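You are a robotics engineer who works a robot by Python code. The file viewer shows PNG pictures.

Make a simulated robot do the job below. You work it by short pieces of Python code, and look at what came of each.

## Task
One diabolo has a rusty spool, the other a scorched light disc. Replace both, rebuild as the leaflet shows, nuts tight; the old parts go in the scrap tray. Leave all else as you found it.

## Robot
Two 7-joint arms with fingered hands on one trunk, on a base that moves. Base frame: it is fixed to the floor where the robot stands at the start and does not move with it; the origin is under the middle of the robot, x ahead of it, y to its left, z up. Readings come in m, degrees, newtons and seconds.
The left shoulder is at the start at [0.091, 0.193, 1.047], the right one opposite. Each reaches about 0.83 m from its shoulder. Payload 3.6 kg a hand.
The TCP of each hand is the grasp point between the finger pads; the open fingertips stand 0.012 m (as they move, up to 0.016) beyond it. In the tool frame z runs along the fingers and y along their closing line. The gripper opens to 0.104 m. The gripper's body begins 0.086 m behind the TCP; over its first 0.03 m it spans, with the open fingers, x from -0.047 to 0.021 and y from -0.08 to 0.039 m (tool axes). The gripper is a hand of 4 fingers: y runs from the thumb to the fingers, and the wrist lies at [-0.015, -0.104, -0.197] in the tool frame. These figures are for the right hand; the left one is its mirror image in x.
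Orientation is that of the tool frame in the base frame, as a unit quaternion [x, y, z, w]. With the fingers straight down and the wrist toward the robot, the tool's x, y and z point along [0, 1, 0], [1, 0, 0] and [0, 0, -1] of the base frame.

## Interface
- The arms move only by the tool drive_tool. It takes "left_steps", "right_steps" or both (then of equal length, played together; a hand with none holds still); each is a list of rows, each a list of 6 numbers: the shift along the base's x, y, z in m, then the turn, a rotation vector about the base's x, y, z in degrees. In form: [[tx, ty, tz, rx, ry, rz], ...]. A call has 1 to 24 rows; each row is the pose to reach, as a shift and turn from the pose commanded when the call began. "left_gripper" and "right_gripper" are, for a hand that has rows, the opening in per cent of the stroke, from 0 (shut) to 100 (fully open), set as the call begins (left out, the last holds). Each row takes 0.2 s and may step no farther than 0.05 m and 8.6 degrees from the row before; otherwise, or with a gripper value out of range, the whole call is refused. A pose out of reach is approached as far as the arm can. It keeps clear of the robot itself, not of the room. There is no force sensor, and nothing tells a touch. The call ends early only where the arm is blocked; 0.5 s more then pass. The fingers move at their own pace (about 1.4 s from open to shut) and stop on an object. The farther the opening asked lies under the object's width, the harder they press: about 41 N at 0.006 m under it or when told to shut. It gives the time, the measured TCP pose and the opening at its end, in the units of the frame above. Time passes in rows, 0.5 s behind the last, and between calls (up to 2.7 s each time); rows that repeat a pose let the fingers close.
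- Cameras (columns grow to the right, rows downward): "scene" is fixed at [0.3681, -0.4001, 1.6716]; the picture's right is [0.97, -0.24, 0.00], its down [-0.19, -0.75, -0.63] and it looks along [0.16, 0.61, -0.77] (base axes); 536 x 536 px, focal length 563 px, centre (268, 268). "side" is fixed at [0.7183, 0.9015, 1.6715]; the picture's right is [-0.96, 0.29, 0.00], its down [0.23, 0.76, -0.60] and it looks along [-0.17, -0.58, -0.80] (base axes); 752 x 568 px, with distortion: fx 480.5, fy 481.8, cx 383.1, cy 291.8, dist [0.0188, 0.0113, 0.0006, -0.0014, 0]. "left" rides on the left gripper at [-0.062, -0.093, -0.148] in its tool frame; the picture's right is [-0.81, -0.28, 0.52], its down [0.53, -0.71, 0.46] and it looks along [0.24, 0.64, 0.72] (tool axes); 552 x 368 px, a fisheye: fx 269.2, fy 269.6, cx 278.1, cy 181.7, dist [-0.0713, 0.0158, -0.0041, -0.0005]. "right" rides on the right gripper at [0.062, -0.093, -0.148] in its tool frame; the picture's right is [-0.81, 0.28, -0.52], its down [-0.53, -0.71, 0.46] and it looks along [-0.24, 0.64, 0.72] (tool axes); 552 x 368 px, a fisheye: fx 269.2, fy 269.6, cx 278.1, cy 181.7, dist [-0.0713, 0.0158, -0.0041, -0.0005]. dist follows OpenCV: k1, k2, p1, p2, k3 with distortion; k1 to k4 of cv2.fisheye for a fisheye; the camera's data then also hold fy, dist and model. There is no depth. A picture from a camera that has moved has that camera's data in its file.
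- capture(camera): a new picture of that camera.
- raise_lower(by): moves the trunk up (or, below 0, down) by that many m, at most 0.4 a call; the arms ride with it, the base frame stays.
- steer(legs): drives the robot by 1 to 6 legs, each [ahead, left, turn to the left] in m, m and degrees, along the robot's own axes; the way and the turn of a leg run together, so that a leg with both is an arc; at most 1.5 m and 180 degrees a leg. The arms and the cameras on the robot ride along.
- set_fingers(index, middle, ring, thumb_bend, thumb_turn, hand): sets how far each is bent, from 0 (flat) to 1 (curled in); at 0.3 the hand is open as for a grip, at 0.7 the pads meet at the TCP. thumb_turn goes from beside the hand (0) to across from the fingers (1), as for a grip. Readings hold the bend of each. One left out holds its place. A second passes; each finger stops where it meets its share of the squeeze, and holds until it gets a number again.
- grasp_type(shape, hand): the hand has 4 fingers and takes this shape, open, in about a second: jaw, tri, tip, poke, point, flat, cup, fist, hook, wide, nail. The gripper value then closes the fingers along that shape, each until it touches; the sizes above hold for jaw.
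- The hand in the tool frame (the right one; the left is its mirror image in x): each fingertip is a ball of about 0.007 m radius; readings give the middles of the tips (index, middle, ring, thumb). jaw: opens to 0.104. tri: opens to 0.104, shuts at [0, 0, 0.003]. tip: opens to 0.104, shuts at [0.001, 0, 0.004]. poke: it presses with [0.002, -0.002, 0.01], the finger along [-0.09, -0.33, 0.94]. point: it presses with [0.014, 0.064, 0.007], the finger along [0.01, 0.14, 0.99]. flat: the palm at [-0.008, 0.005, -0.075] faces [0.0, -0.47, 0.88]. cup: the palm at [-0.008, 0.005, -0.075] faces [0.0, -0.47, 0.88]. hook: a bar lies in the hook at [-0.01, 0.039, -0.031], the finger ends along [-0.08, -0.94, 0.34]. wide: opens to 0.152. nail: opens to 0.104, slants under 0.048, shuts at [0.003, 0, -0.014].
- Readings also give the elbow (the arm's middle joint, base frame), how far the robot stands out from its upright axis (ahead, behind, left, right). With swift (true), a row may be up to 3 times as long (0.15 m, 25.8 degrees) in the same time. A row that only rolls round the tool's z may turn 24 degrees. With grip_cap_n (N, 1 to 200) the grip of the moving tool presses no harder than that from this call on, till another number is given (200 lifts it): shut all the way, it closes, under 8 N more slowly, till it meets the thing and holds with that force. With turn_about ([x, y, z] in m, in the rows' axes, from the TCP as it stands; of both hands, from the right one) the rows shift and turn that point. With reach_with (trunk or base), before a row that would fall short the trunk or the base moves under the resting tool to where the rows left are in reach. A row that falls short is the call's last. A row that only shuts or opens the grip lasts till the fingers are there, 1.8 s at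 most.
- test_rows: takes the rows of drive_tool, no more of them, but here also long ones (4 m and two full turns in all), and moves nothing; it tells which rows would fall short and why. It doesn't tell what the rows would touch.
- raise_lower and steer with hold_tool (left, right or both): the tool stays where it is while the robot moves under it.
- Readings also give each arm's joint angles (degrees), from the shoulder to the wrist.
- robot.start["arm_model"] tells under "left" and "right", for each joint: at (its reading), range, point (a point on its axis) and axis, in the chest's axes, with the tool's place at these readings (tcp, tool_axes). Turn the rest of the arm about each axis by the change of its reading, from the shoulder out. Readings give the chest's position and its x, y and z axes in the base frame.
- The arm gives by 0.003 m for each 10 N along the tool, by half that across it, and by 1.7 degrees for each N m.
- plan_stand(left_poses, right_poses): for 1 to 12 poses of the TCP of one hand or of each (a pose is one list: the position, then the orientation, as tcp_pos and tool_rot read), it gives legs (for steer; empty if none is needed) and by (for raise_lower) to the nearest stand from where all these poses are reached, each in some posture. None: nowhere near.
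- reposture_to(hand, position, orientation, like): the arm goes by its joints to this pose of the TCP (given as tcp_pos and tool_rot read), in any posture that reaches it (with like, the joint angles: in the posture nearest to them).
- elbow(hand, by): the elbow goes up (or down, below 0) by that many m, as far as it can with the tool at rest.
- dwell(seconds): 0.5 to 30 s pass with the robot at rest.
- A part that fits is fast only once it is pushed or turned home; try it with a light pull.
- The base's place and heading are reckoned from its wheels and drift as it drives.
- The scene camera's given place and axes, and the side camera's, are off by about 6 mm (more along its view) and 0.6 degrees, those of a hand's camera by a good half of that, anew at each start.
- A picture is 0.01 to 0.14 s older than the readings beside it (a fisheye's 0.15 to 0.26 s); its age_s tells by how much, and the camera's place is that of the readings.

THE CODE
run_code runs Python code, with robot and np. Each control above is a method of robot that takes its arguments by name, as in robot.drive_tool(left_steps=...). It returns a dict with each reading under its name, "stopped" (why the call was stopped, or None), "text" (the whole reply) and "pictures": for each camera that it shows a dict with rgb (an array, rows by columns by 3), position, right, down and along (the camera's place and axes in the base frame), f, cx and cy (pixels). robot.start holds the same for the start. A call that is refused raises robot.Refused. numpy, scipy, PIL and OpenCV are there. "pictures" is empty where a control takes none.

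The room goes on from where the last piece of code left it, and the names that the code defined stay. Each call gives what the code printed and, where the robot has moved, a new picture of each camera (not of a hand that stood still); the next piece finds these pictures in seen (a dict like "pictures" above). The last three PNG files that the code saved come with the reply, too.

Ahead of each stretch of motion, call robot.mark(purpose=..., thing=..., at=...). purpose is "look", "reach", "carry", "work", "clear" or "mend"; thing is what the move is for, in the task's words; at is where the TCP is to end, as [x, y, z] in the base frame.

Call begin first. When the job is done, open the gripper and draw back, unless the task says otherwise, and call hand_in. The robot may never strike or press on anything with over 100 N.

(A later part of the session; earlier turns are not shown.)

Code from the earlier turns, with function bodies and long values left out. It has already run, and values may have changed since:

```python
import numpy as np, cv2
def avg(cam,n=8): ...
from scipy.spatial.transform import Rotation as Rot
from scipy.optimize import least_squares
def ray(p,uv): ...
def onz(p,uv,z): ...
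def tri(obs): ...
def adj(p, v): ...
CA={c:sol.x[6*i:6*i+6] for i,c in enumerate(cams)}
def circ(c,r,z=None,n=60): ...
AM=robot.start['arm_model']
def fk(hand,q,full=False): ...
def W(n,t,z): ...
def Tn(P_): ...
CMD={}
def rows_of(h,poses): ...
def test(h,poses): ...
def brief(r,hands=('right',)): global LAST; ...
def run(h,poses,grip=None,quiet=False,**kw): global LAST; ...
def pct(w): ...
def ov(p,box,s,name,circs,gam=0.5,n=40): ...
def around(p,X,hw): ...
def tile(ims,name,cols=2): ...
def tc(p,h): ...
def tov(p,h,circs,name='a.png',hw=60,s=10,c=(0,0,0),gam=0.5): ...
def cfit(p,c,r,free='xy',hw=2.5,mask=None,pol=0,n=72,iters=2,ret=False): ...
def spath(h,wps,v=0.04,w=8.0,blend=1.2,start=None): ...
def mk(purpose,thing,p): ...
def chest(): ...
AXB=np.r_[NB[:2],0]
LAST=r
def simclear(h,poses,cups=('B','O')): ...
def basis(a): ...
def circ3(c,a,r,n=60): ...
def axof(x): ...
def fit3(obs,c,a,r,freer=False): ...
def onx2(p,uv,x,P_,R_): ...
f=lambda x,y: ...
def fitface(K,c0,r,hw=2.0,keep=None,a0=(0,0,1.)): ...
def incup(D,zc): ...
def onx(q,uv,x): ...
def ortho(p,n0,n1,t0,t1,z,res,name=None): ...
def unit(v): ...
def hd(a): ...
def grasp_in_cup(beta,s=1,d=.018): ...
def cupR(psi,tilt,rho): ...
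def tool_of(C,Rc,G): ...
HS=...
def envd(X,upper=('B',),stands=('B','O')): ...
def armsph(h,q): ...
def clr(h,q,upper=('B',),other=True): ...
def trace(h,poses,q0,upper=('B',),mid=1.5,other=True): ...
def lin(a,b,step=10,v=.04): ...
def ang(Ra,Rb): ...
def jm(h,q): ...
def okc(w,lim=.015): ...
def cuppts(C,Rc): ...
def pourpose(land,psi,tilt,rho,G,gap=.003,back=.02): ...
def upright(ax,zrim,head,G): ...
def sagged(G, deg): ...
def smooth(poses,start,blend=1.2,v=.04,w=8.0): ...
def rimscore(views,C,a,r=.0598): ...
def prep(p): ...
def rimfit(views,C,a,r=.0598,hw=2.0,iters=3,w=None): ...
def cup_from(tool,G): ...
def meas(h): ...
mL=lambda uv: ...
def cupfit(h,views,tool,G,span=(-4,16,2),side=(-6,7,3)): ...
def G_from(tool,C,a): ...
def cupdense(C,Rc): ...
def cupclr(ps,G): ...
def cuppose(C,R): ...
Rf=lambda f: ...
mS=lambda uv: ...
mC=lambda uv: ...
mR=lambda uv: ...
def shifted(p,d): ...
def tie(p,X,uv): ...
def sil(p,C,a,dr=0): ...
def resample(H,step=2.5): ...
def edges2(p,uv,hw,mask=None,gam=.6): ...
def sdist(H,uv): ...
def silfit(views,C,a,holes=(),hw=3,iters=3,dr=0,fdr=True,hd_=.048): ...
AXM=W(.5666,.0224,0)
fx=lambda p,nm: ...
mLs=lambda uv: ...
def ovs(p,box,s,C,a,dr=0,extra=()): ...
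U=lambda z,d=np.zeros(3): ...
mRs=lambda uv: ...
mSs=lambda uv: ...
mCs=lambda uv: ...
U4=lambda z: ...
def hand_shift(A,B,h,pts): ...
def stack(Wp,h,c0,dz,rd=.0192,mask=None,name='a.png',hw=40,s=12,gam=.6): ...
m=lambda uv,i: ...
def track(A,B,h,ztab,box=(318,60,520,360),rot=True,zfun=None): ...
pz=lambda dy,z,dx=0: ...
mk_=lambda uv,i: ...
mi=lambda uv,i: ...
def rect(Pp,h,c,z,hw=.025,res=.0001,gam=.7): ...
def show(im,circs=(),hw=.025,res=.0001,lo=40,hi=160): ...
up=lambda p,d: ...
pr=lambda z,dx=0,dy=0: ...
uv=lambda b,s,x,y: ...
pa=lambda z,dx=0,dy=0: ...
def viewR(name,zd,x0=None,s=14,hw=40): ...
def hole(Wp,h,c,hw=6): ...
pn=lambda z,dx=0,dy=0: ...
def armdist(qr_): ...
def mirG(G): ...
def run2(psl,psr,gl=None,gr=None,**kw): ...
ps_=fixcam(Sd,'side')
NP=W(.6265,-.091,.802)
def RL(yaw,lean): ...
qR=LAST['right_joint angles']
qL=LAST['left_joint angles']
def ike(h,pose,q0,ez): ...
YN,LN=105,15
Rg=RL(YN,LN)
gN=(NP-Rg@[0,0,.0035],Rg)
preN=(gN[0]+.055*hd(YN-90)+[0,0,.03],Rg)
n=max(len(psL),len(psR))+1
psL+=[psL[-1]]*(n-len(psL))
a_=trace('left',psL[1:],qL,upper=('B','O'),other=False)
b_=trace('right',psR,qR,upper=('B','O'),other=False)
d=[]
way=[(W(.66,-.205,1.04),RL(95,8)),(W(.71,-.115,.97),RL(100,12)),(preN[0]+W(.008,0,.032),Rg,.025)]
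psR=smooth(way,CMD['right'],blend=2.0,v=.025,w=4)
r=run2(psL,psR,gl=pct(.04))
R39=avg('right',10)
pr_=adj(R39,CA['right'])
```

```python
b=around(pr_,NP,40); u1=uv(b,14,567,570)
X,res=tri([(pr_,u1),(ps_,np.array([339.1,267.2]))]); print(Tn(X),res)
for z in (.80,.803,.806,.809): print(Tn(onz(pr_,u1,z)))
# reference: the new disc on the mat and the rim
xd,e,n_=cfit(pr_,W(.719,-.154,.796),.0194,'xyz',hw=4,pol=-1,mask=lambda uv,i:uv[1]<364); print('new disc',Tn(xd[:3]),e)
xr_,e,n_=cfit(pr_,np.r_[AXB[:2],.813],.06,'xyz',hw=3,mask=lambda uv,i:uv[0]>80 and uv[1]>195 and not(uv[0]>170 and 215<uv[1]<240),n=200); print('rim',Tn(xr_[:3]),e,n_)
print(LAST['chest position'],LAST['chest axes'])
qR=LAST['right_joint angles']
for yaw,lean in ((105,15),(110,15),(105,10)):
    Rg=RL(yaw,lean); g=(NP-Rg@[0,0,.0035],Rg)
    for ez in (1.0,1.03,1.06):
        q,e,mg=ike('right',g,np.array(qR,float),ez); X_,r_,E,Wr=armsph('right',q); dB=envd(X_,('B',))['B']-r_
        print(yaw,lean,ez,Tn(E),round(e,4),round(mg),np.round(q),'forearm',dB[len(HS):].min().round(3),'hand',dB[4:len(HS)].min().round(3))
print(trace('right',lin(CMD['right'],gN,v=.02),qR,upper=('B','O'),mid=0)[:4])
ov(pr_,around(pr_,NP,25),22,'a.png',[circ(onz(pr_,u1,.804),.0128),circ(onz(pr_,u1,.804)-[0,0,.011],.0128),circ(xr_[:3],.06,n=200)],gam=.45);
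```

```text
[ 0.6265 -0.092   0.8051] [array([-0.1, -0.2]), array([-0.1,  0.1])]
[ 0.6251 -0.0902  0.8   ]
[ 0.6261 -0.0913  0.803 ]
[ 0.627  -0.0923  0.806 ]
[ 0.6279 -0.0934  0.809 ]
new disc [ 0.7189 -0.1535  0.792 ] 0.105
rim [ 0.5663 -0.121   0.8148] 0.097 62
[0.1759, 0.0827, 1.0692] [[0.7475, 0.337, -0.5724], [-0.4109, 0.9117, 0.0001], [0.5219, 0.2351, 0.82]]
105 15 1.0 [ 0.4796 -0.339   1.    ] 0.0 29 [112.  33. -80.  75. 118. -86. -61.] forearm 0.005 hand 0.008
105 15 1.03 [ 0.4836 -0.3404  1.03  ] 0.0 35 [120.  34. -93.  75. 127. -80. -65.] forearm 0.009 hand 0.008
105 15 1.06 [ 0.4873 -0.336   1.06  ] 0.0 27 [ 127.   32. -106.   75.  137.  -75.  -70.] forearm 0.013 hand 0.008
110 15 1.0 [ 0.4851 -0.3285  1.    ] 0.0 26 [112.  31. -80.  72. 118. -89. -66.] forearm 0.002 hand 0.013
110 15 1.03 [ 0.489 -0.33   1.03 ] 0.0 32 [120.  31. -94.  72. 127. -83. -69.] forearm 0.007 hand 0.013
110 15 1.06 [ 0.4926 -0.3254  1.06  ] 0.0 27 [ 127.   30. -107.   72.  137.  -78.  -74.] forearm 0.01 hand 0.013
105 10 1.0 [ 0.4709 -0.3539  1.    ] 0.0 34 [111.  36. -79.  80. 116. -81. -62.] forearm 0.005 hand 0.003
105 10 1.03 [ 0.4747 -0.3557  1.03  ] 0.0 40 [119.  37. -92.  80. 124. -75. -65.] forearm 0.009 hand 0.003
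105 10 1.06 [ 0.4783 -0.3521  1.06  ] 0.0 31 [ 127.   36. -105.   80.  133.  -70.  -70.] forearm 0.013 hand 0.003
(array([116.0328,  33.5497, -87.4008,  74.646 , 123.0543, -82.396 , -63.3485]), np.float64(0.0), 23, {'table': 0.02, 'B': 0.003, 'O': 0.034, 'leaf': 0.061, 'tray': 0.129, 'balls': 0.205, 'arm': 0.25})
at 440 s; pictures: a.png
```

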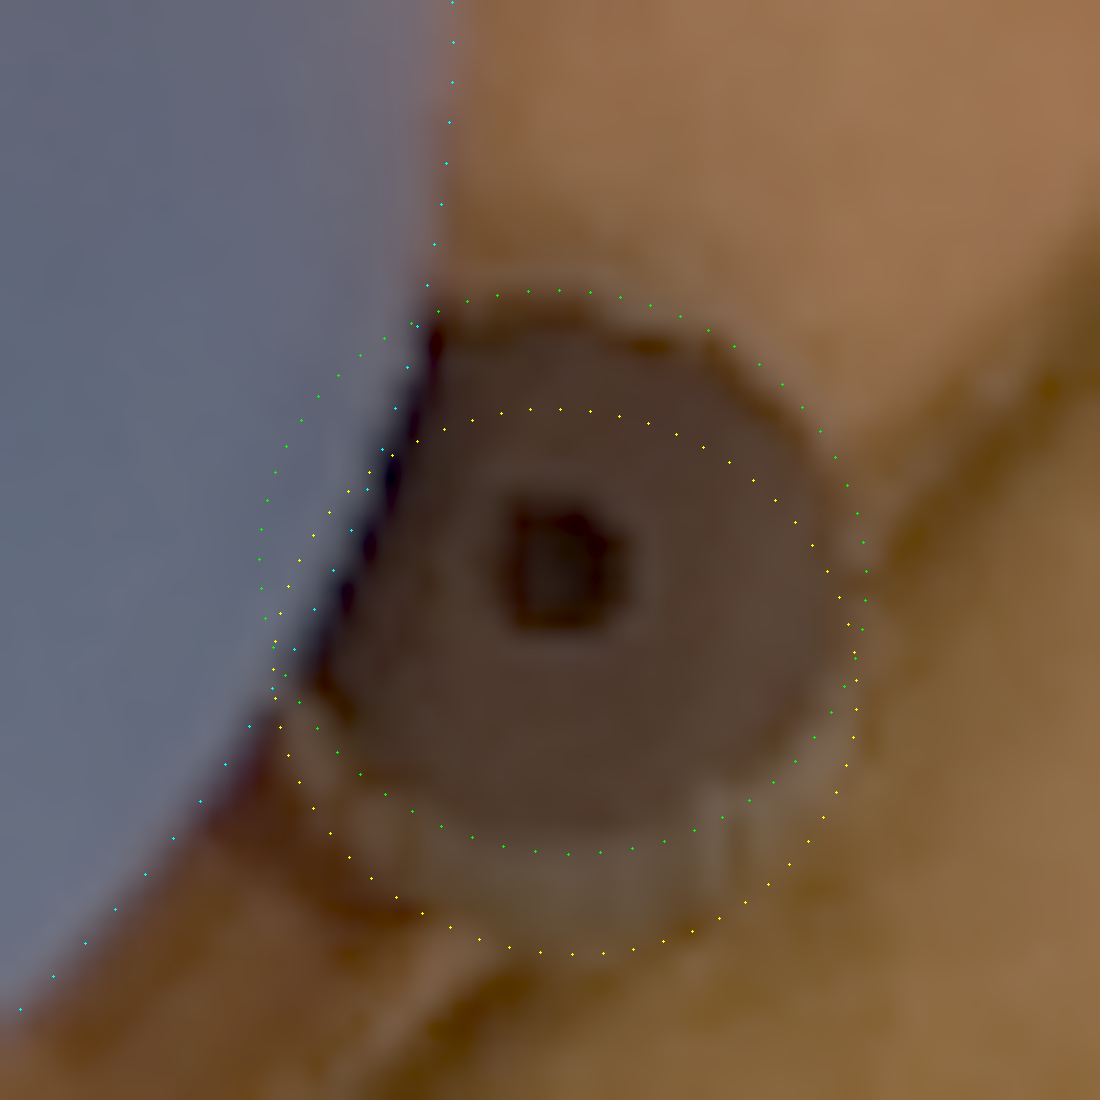

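```python
r=robot.elbow(hand='right',by=.04); brief(r,('right',))
NP=W(.6265,-.092,.8005); Rg=RL(YN,LN); gN=(NP-Rg@[0,0,.0032],Rg)
o=hd(YN-90)
ps=smooth([(gN[0]+.04*o+[0,0,.018],Rg,.018),(gN[0]+.022*o+[0,0,.003],Rg,.012)],CMD['right'],blend=1.5); ps+=[ps[-1]]*2
r=run('right',ps)
print(clr('right',np.array(r['right_joint angles']),('B','O')))
X_,r_,E,Wr=armsph('right',np.array(r['right_joint angles'])); print(np.round(envd(X_,('B',))['B']-r_,3))
R40=avg('right',10); pr_=adj(R40,CA['right']); pt,Rt=meas('right')
tips=np.array(r['right_fingertips'])
ov(pr_,around(pr_,NP+.01*o,50),11,'a.png',[circ(NP+[0,0,.0045],.0128),circ(np.r_[AXB[:2],.8148],.06,n=200)],gam=.45);
```

```text
t=440.9 stopped=None
 right: T=[ 0.6895 -0.0764  0.8671] yaw=104.8 err(mm,T)=[ 1.   0.1 -0.3] roterr=[-0.    0.02 -0.21] w=0.0405 q=[133.2, 18.8, -111.0, 49.3, 147.2, -87.4, -76.4] elbow=[ 0.5134 -0.2681  1.0869]
   tips=[[-0.0002, 0.028, 0.0036], [-0.0099, -0.0032, -0.0474], [-0.0251, -0.0069, -0.0548], [0.0, -0.0286, 0.0024]] bend=[0.54, 0.93, 0.95, 0.55, 1.0]
t=442.8 stopped=None
 right: T=[ 0.6479 -0.0853  0.8055] yaw=104.8 err(mm,T)=[-0.7  0.7 -1.1] roterr=[-0.    0.02 -0.21] w=0.0405 q=[127.1, 28.6, -107.2, 67.3, 138.8, -77.1, -72.6] elbow=[ 0.4987 -0.3154  1.0564]
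   tips=[[-0.0002, 0.028, 0.0036], [-0.0099, -0.0032, -0.0474], [-0.0251, -0.0069, -0.0548], [0.0, -0.0286, 0.0024]] bend=[0.54, 0.93, 0.95, 0.55, 1.0]
{'table': 0.019279069305819147, 'B': 0.01614120971357484, 'O': 0.042564439541183496, 'leaf': 0.07373439067085699, 'tray': 0.15111527934081204, 'balls': 0.20149653161277298, 'arm': 0.26693062923281996}
[0.021 0.025 0.042 0.039 0.058 0.052 0.051 0.064 0.02  0.105 0.093 0.082 0.072 0.046 0.026 0.016 0.017 0.036 0.053 0.068 0.19  0.17  0.153 0.138 0.127 0.119
 0.115 0.115]
at 443 s; pictures: scene, right, side, a.png
```

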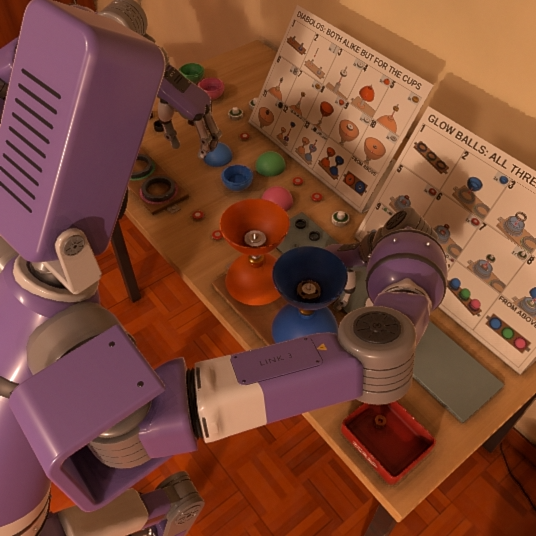

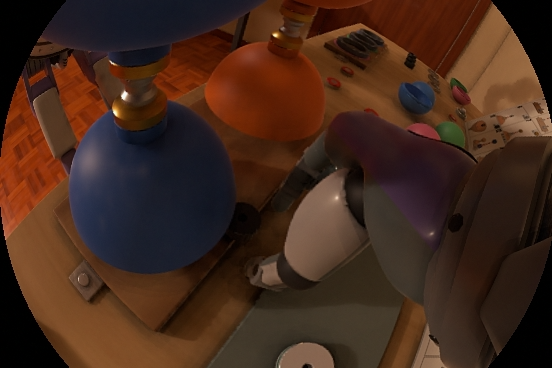

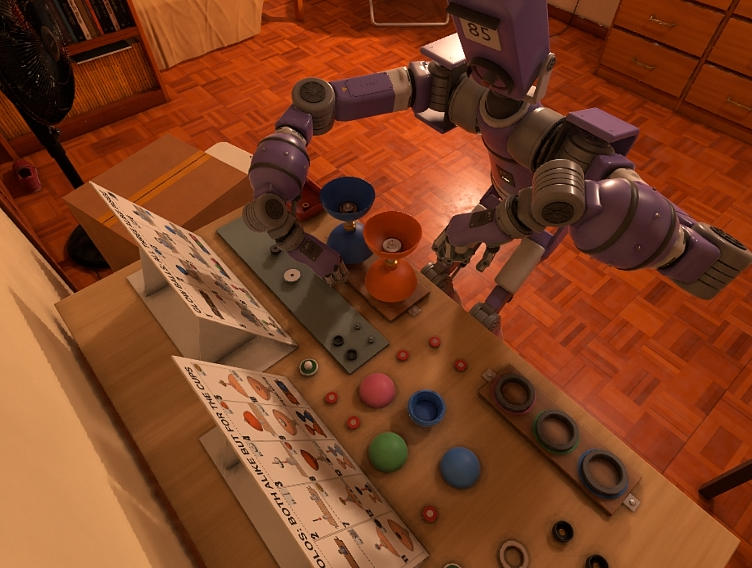

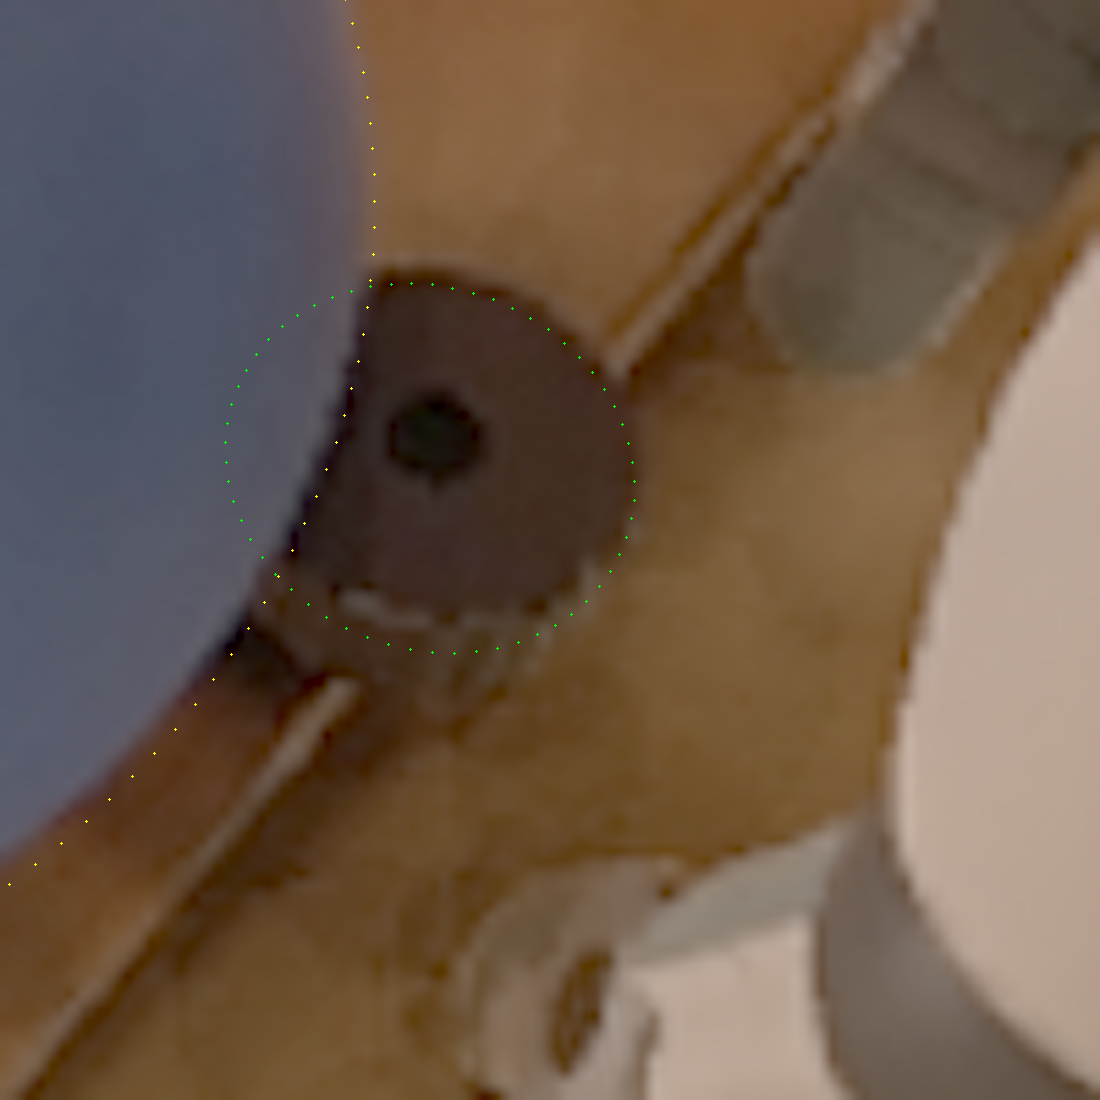

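```python
b=around(pr_,NP+.01*o,50); u2=uv(b,11,435,436); q=tc(R40,'right')
def onzw(q,uv_,pose,z):
    d=pose[1]@ray(q,uv_); c=pose[0]+pose[1]@q['position']; return c+d*(z-c[2])/d[2]
X=onzw(q,u2,CMD['right'],.805); print(Tn(X),Tn(onz(pr_,u2,.805)))
NP=np.r_[X[:2],.8005]; gN=(NP-Rg@[0,0,.0032],Rg)
ps=smooth([(gN[0]+.008*o+[0,0,.0005],Rg,.008),(gN[0],Rg,.005)],CMD['right'],blend=1.0); ps+=[ps[-1]]*2
r=run('right',ps)
X_,r_,E,Wr=armsph('right',np.array(r['right_joint angles'])); print(np.round(envd(X_,('B',))['B']-r_,3))
R41=avg('right',10); pr_=adj(R41,CA['right']); q=tc(R41,'right')
u3=hole(R41,'right',Rg.T@(NP+[0,0,.0045]-gN[0])); X=onzw(q,u3,CMD['right'],.805); print(u3,Tn(X),Rg.T@(X-[0,0,.0045]-gN[0]))
ov(pr_,around(pr_,NP,50),11,'a.png',[circ(onz(pr_,u3,.805),.0128),circ(np.r_[AXB[:2],.8148],.06,n=200)],gam=.45);
```

```text
[ 0.626  -0.0906  0.805 ] [ 0.6256 -0.0903  0.805 ]
t=444.3 stopped=None
 right: T=[ 0.6264 -0.0907  0.8029] yaw=104.8 err(mm,T)=[-0.4 -0.3 -0.7] roterr=[-0.    0.02 -0.21] w=0.0405 q=[127.5, 32.7, -107.2, 75.5, 137.2, -73.9, -69.8] elbow=[ 0.4891 -0.3397  1.0607]
   tips=[[-0.0005, 0.0269, 0.0043], [-0.0099, -0.0032, -0.0474], [-0.0251, -0.0069, -0.0548], [0.0, -0.0286, 0.0024]] bend=[0.54, 0.93, 0.95, 0.55, 1.0]
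[0.002 0.004 0.022 0.019 0.038 0.034 0.032 0.044 0.007 0.125 0.112 0.098 0.085 0.055 0.031 0.016 0.011 0.024 0.037 0.048 0.195 0.177 0.162 0.15  0.141 0.135
 0.133 0.135]
[273.7122 230.6279] [ 0.6272 -0.0906  0.805 ] [-0.0011 -0.0003  0.0029]
at 444 s; pictures: scene, right, side, a.png
```

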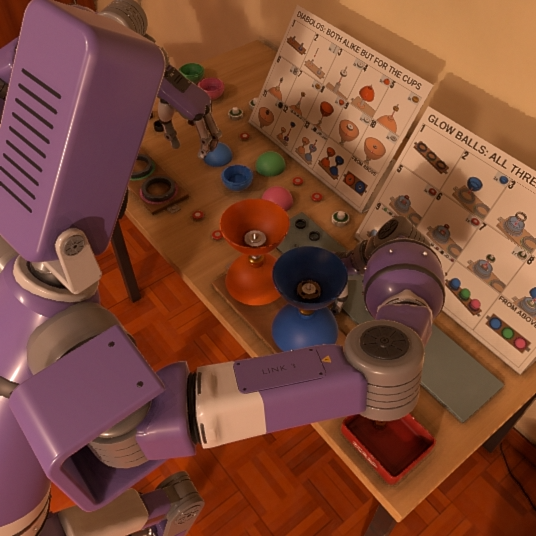

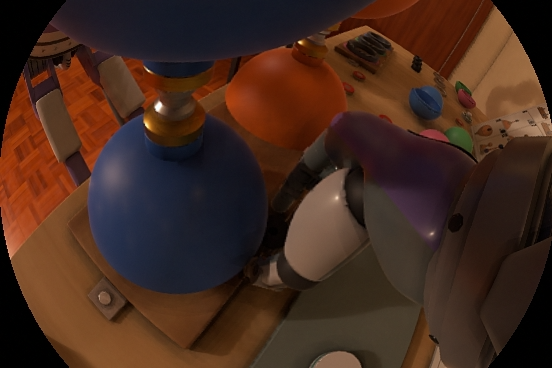

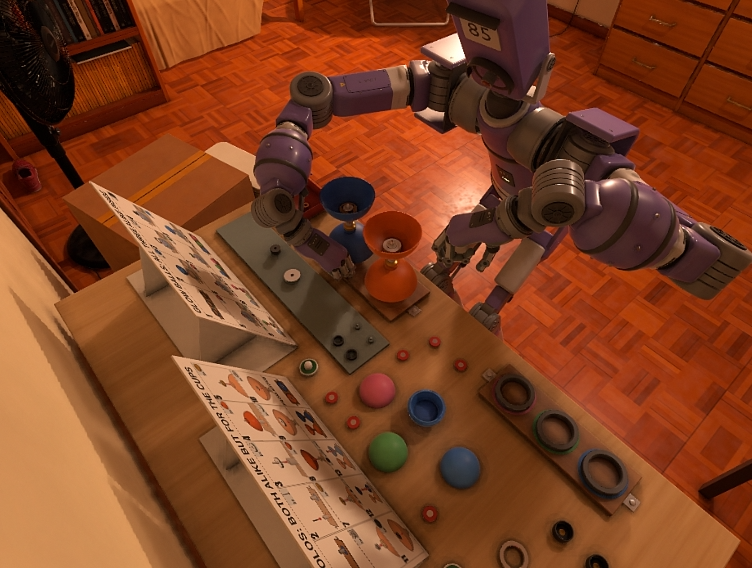

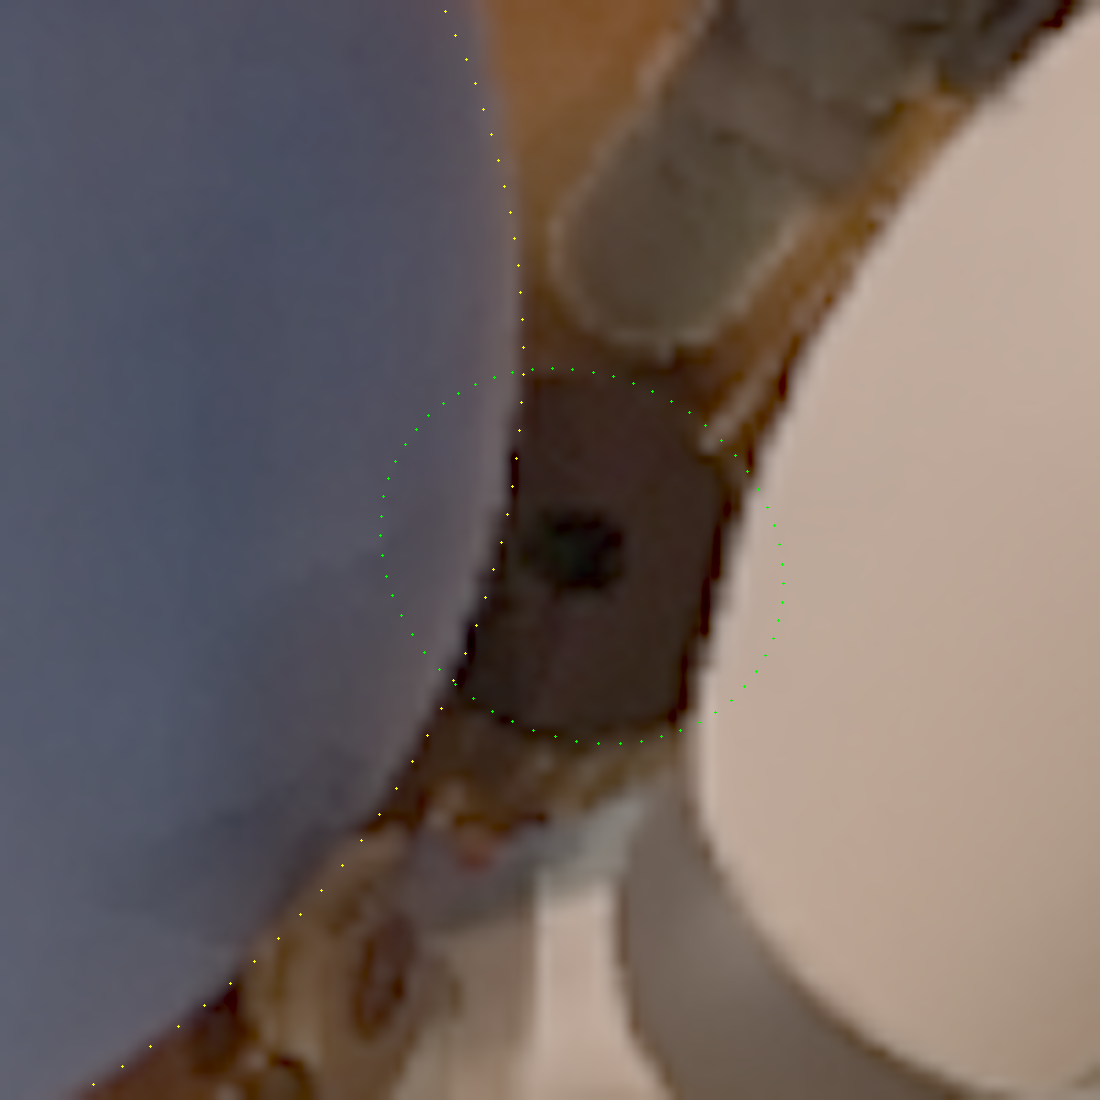

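```python
gN=(gN[0]+.0006*o,Rg)
r=run('right',[gN],quiet=True)
r=run('right',[gN],grip=pct(.014),grip_cap_n=5)
ps=[(gN[0]+a*o+[0,0,z],Rg) for a,z in ((0,.001),(.001,.0025),(.005,.003),(.013,.004),(.022,.006),(.029,.009),(.032,.011),(.032,.011),(.032,.011))]
r=run('right',ps,grip_cap_n=5)
R42=avg('right',10); q=tc(R42,'right')
ct=Rg.T@np.array([0,0,.0045])+[0,0,.0032]
u4=hole(R42,'right',ct); X=onzw(q,u4,CMD['right'],CMD['right'][0][2]+.805-gN[0][2]); cnut=Rg.T@(X-CMD['right'][0]); print(u4,cnut)
an=Rg.T@np.array([0,0,1.])
tov(R42,'right',[circ3(cnut,an,.0128),circ3(cnut-.011*an,an,.0128)],hw=40,s=13,c=cnut,gam=.45);
```

```text
t=445.7 stopped=None
 right: T=[ 0.6264 -0.0908  0.8028] yaw=104.8 err(mm,T)=[-1.  -0.6 -0.8] roterr=[-0.    0.02 -0.21] w=0.0223 q=[127.4, 32.7, -107.2, 75.4, 137.2, -74.0, -69.9] elbow=[ 0.4891 -0.3397  1.0607]
   tips=[[0.0007, 0.0185, 0.0045], [-0.0087, -0.0035, -0.0515], [-0.0252, -0.0061, -0.061], [0.0001, -0.0177, 0.003]] bend=[0.61, 0.96, 0.98, 0.61, 1.0]
t=447.7 stopped=None
 right: T=[ 0.6587 -0.0825  0.8149] yaw=104.8 err(mm,T)=[ 0.3 -0.5  0.3] roterr=[-0.    0.02 -0.21] w=0.0208 q=[126.6, 26.7, -104.8, 63.3, 138.0, -79.9, -72.4] elbow=[ 0.5025 -0.3074  1.0576]
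   tips=[[0.0007, 0.0185, 0.0045], [-0.0087, -0.0029, -0.0563], [-0.0255, -0.0054, -0.0638], [0.0001, -0.0177, 0.003]] bend=[0.61, 1.0, 1.0, 0.62, 1.0]
[274.8729 228.9906] [-0.0003  0.0012 -0.0015]
at 448 s; pictures: scene, right, side, a.png
```

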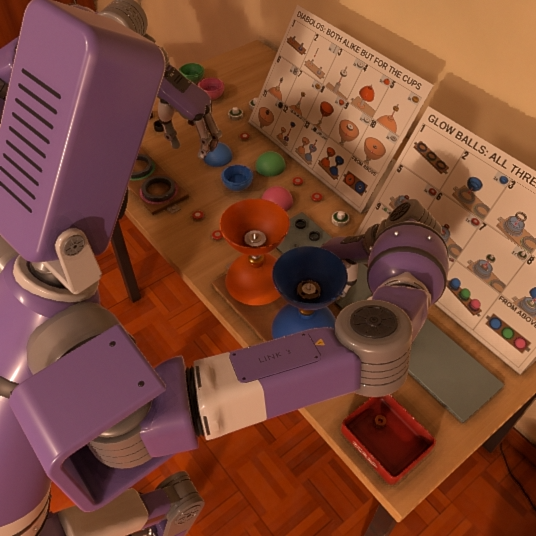

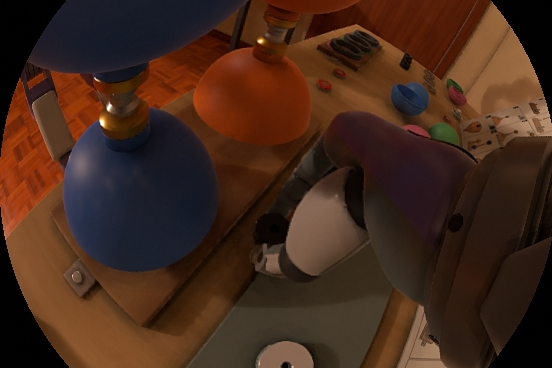

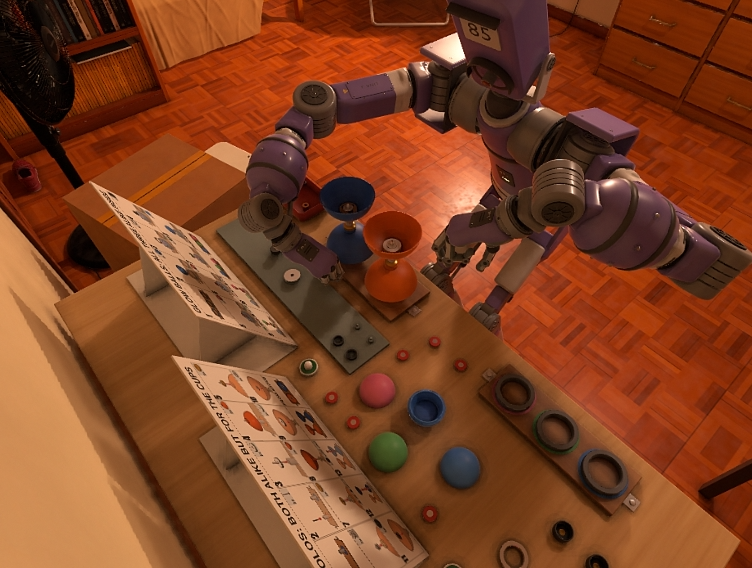

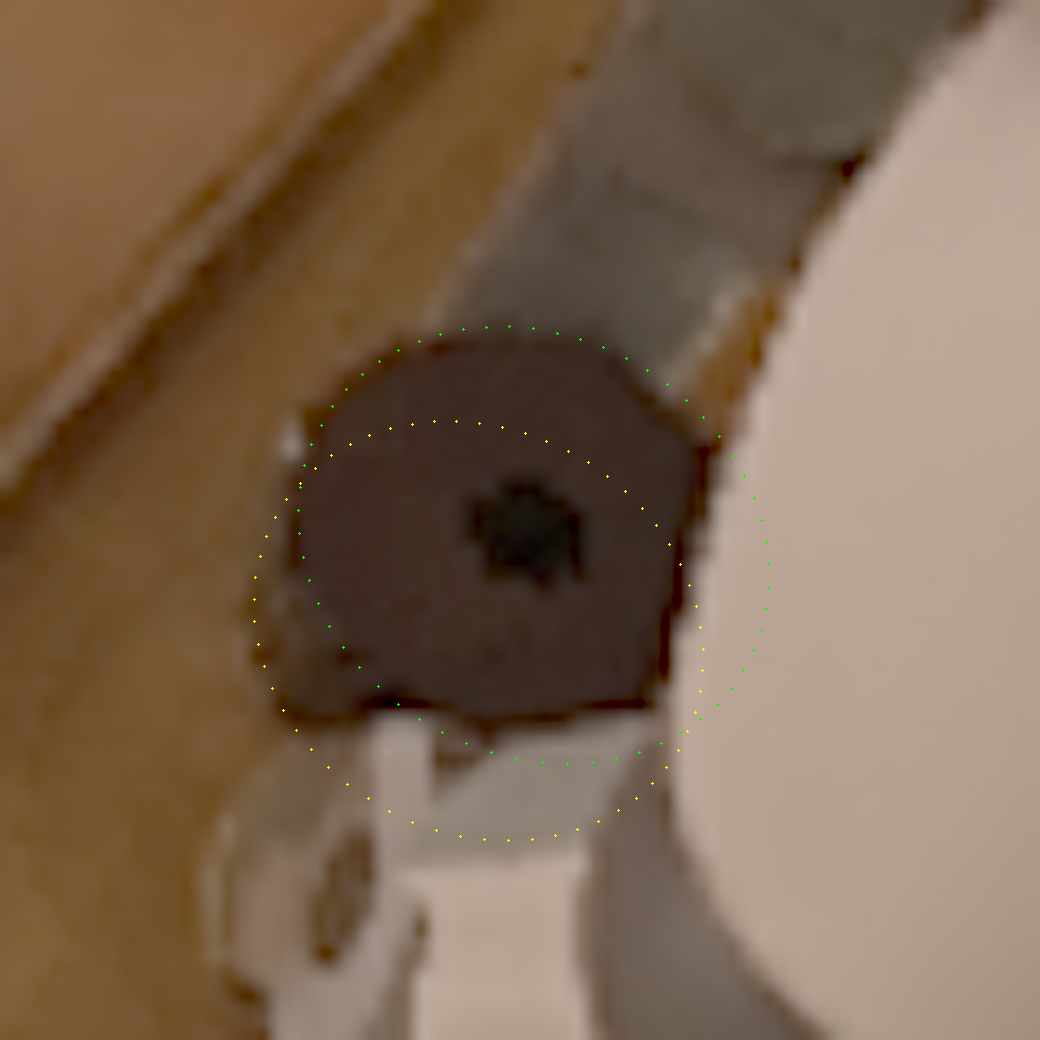

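```python
def npose(P,yaw,lean=15): R=RL(yaw,lean); return (P-R@cnut,R)
qR=LAST['right_joint angles']
AXt=lambda z,d=(0,0):np.r_[AXM[:2]+np.array(d),z]
way=[npose(W(.685,-.072,.86),105)+(.02,),npose(W(.69,-.06,.96),103)+(.03,),npose(W(.66,-.03,1.02),102)+(.028,),npose(AXt(1.018),102)+(.025,),npose(AXt(.992),102)+(.013,)]
ps=smooth(way,CMD['right'],blend=2.0); ps+=[ps[-1]]*2
t1=trace('right',ps[:-6],qR,upper=('B','O'),mid=0.5); print(len(ps),t1[:4])
sw=[npose(AXt(.957),y) for y in np.arange(102,-40,-10)]
t2=trace('right',ps[-6:]+sw,t1[0],upper=('B',),mid=0.5); print(t2[:4])
for p_,q_ in zip(np.arange(102,-40,-10),t2[4][6:]): print(p_,np.round(q_),{k:round(v,3) for k,v in clr('right',q_,('B',)).items() if k in('B','arm')})
print(test('right',ps))
```

```text
19 (array([139.4189,  24.8645, -84.8086,  79.8373, 136.3637, -84.7818, -37.8334]), np.float64(0.0), 18, {'table': 0.033, 'B': 0.02, 'O': 0.044, 'leaf': 0.058, 'tray': 0.163, 'balls': 0.197, 'arm': 0.095})
(array([ 151.2103,   15.2184,  -95.0173,  123.5607,   79.9163, -100.7481,  147.8944]), np.float64(0.0), 13, {'table': 0.17, 'B': 0.026, 'O': 0.015, 'leaf': 0.204, 'tray': 0.212, 'balls': 0.241, 'arm': 0.065})
102 [131.  27. -83.  90. 129. -78. -34.] {'B': 0.04, 'arm': 0.095}
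92 [132.  31. -83.  96. 125. -72. -24.] {'B': 0.037, 'arm': 0.101}
82 [133.  34. -85. 101. 121. -65. -13.] {'B': 0.035, 'arm': 0.106}
72 [135.  37. -87. 107. 116. -60.  -0.] {'B': 0.035, 'arm': 0.112}
62 [138.  39. -89. 112. 109. -55.  14.] {'B': 0.035, 'arm': 0.118}
52 [141.  41. -92. 117. 100. -53.  30.] {'B': 0.038, 'arm': 0.124}
42 [144.  41. -94. 121.  92. -53.  48.] {'B': 0.041, 'arm': 0.129}
32 [146.  40. -95. 125.  83. -55.  65.] {'B': 0.045, 'arm': 0.133}
22 [147.  39. -96. 128.  77. -61.  80.] {'B': 0.048, 'arm': 0.136}
12 [148.  36. -96. 130.  73. -67.  94.] {'B': 0.042, 'arm': 0.139}
2 [149.  32. -95. 131.  71. -75. 107.] {'B': 0.037, 'arm': 0.131}
-8 [150.  28. -95. 131.  71. -82. 118.] {'B': 0.033, 'arm': 0.115}
-18 [151.  24. -95. 129.  73. -89. 129.] {'B': 0.03, 'arm': 0.098}
-28 [151.  19. -95. 127.  76. -95. 139.] {'B': 0.027, 'arm': 0.081}
-38 [ 151.   15.  -95.  124.   80. -101.  148.] {'B': 0.026, 'arm': 0.065}
every row is in reach
right fingertips at the last pose, as now bent (base frame): [[0.495, 0.268, 0.987], [0.527, 0.266, 1.043], [0.542, 0.274, 1.046], [0.516, 0.239, 0.988]]
at 448 s; pictures: scene, side
```

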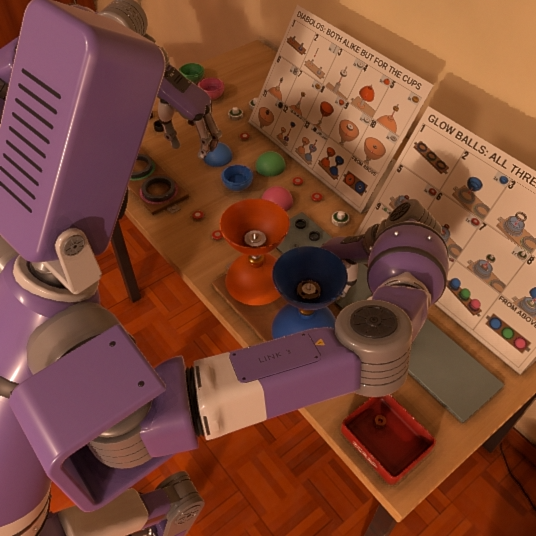

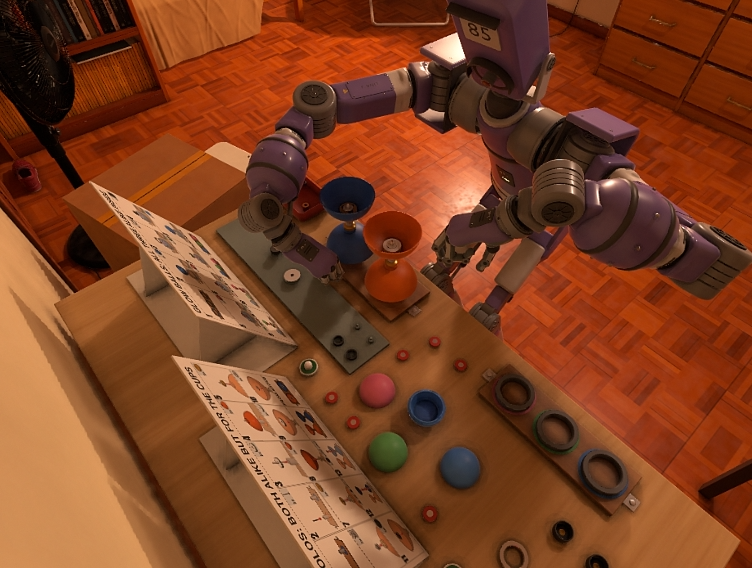

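```python
mk('carry','nut',npose(AXt(.957),102)[0])
r=run('right',ps,grip_cap_n=5)
R43=avg('right',10); q=tc(R43,'right'); W43=avg('left',10); pl=adj(W43,CA['left'])
u5=hole(R43,'right',cnut); print(u4,u5)
Rc_=CMD['right'][1]; tT=lambda X:Rc_.T@(X-CMD['right'][0])
a=tov(R43,'right',[circ3(cnut,an,.0128),circ3(cnut-.011*an,an,.0128),circ3(tT(AXt(.935)),an,.0192),circ3(tT(AXt(.9465)),an,.003,16),circ3(tT(AXt(.974)),an,.0595,120)],name='a.png',hw=50,s=11,c=tT(AXt(.965)),gam=.5)
Xn=CMD['right'][0]+Rc_@cnut
ov(pl,around(pl,AXt(.965),40),14,'b.png',[circ(Xn,.0128),circ(Xn-[0,0,.011],.0128),circ(AXt(.935),.0192),circ(AXt(.9465),.003,n=16),circ(Xn-[0,0,.016],.008)],gam=.5);
```

```text
t=451.6 stopped=None
 right: T=[0.5659 0.0216 0.9908] yaw=102.1 err(mm,T)=[-0.2  0.5  0.2] roterr=[-0.   -0.1   0.09] w=0.0224 q=[140.6, 26.5, -91.1, 87.8, 138.1, -76.3, -37.6] elbow=[ 0.494  -0.3075  1.1365]
   tips=[[0.0, 0.0166, 0.0043], [-0.0087, -0.0029, -0.0563], [-0.0255, -0.0054, -0.0638], [-0.0001, -0.0194, 0.0031]] bend=[0.62, 1.0, 1.0, 0.62, 1.0]
[274.8729 228.9906] [273.9951 229.0934]
at 452 s; pictures: scene, right, side, a.png, b.png
```

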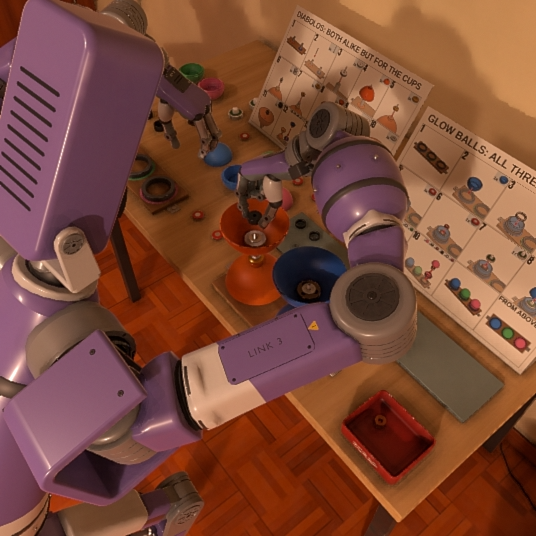

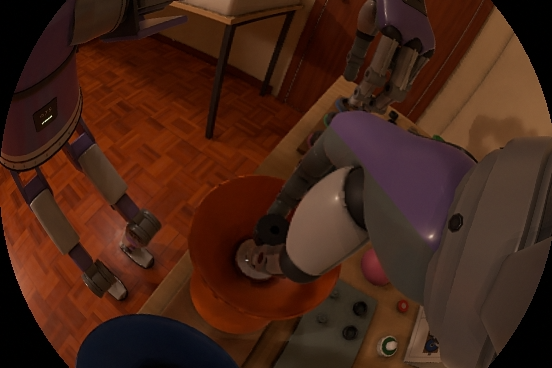

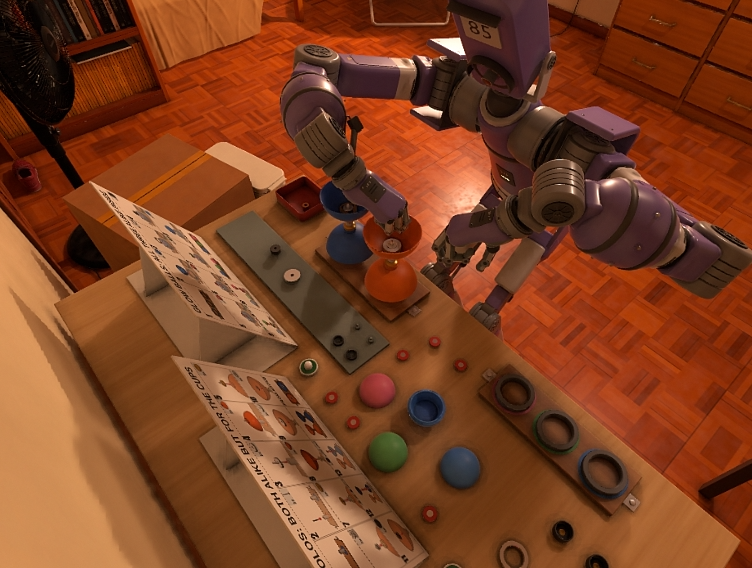

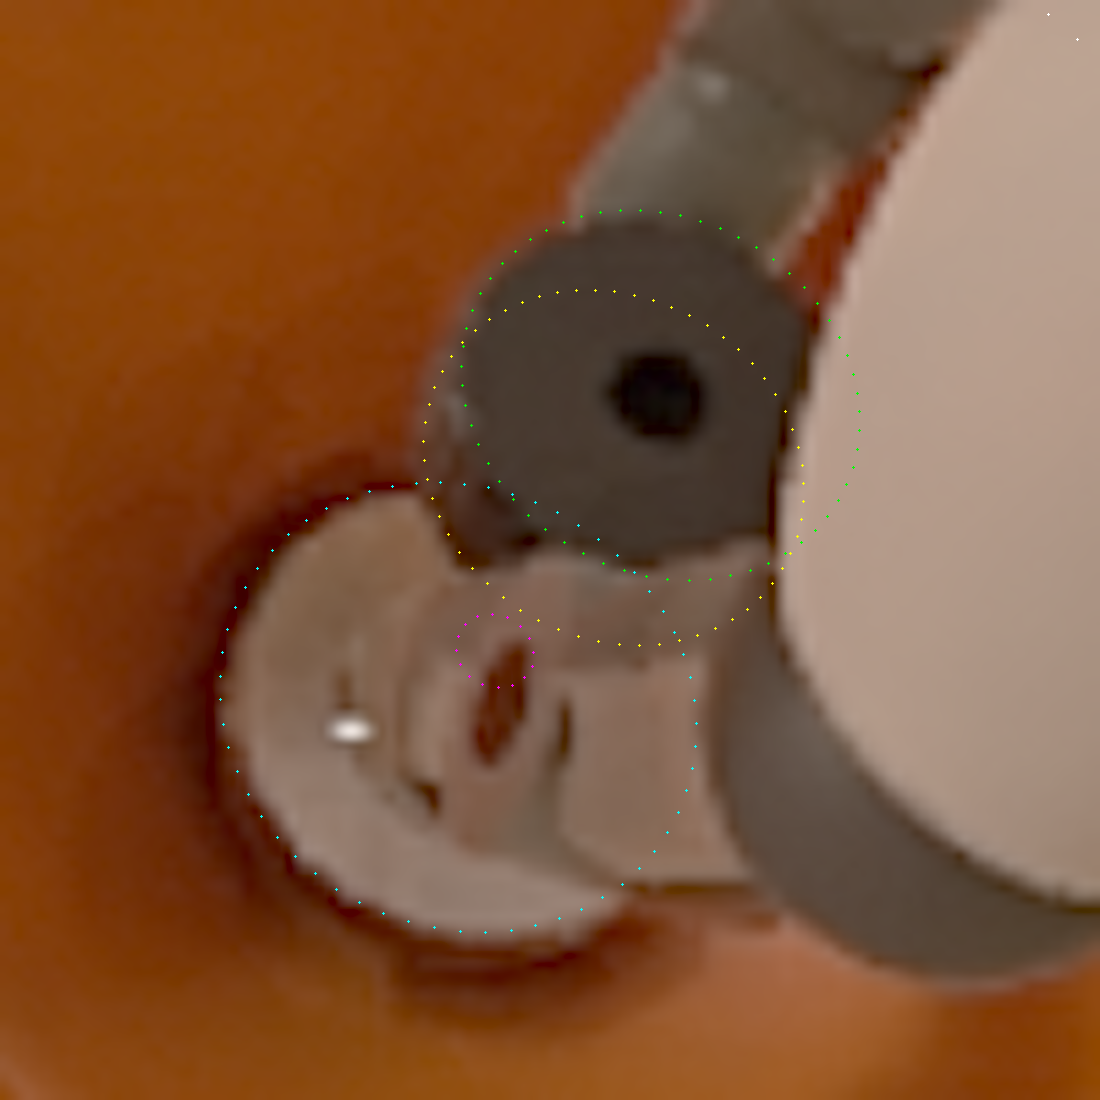

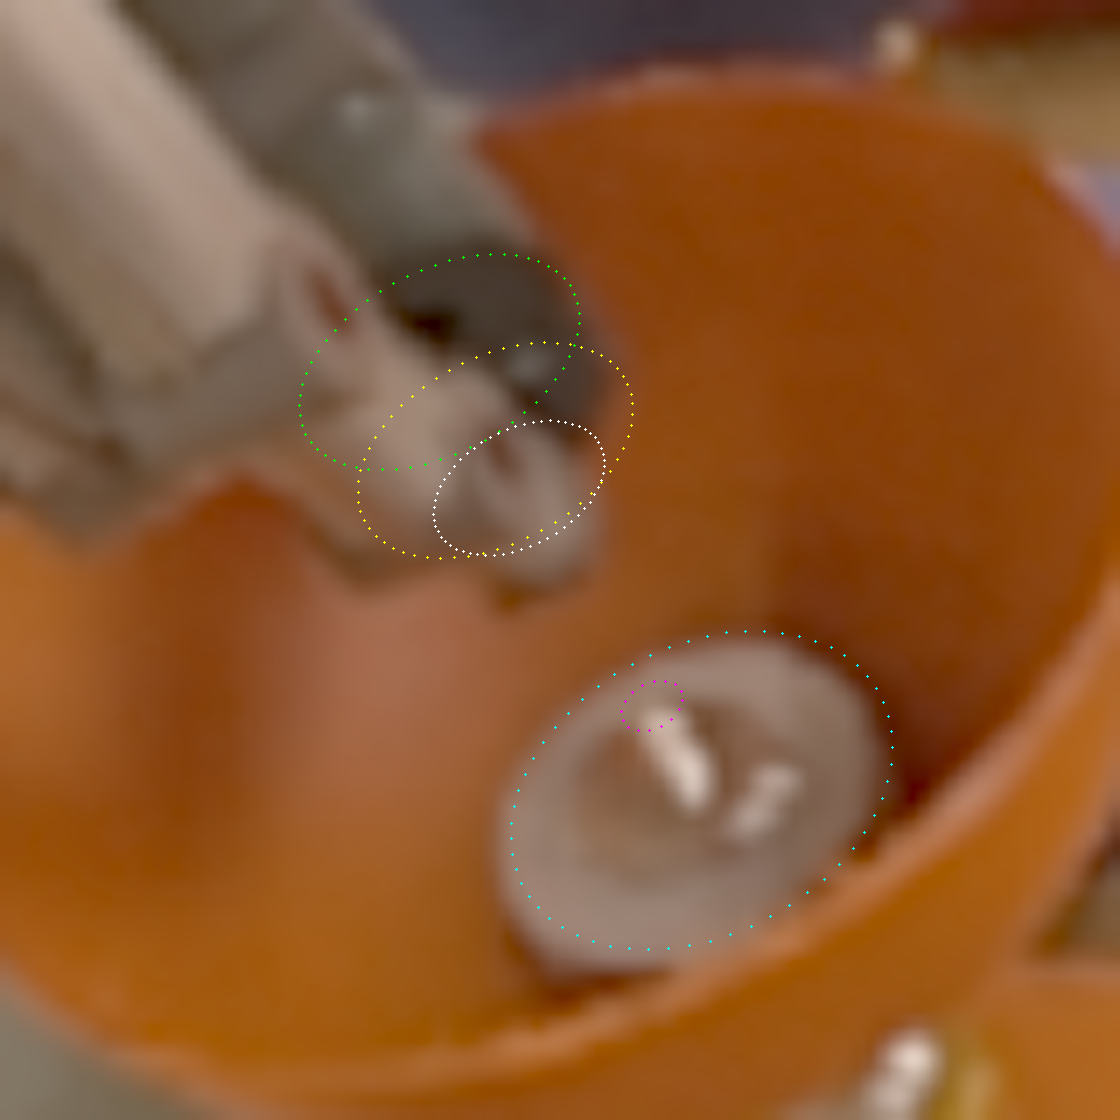

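```python
pr_=adj(R43,CA['right'])
xa,e,n_=cfit(pr_,AXt(.935),.0192,'xy',hw=3,pol=-1,mask=lambda uv,i:uv[0]<251 or uv[1]>274); print('R disc',Tn(xa[:3]),e,n_)
xb,e,n_=cfit(pl,AXt(.935),.0192,'xy',hw=3,pol=-1); print('L disc',Tn(xb[:3]),e,n_)
prs=shifted(pr_,AXt(.935)-xa[:3]); pls=shifted(pl,AXt(.935)-xb[:3])
ims=[]
for z in (.992,.994,.996):
    X=onz(prs,u5,z); print(z,Tn(X-AXt(0)))
    ims.append(ov(pls,around(pls,AXt(.99),18),16,None,[circ(X,.0128),circ(X-[0,0,.011],.0128),circ(X,.0028,n=16)],gam=.5))
ims.append(ov(pls,around(pls,AXt(.935),18),16,None,[circ(AXt(.935),.0192),circ(AXt(.9465),.003,n=16)],gam=.5))
tile(ims,'a.png')
```

```text
R disc [0.5676 0.0218 0.935 ] 0.195 39
L disc [0.5682 0.024  0.935 ] 0.199 67
0.992 [-0.0018 -0.0006  0.992 ]
0.994 [-0.0018 -0.0018  0.994 ]
0.996 [-0.0018 -0.003   0.996 ]
at 452 s; pictures: a.png
```

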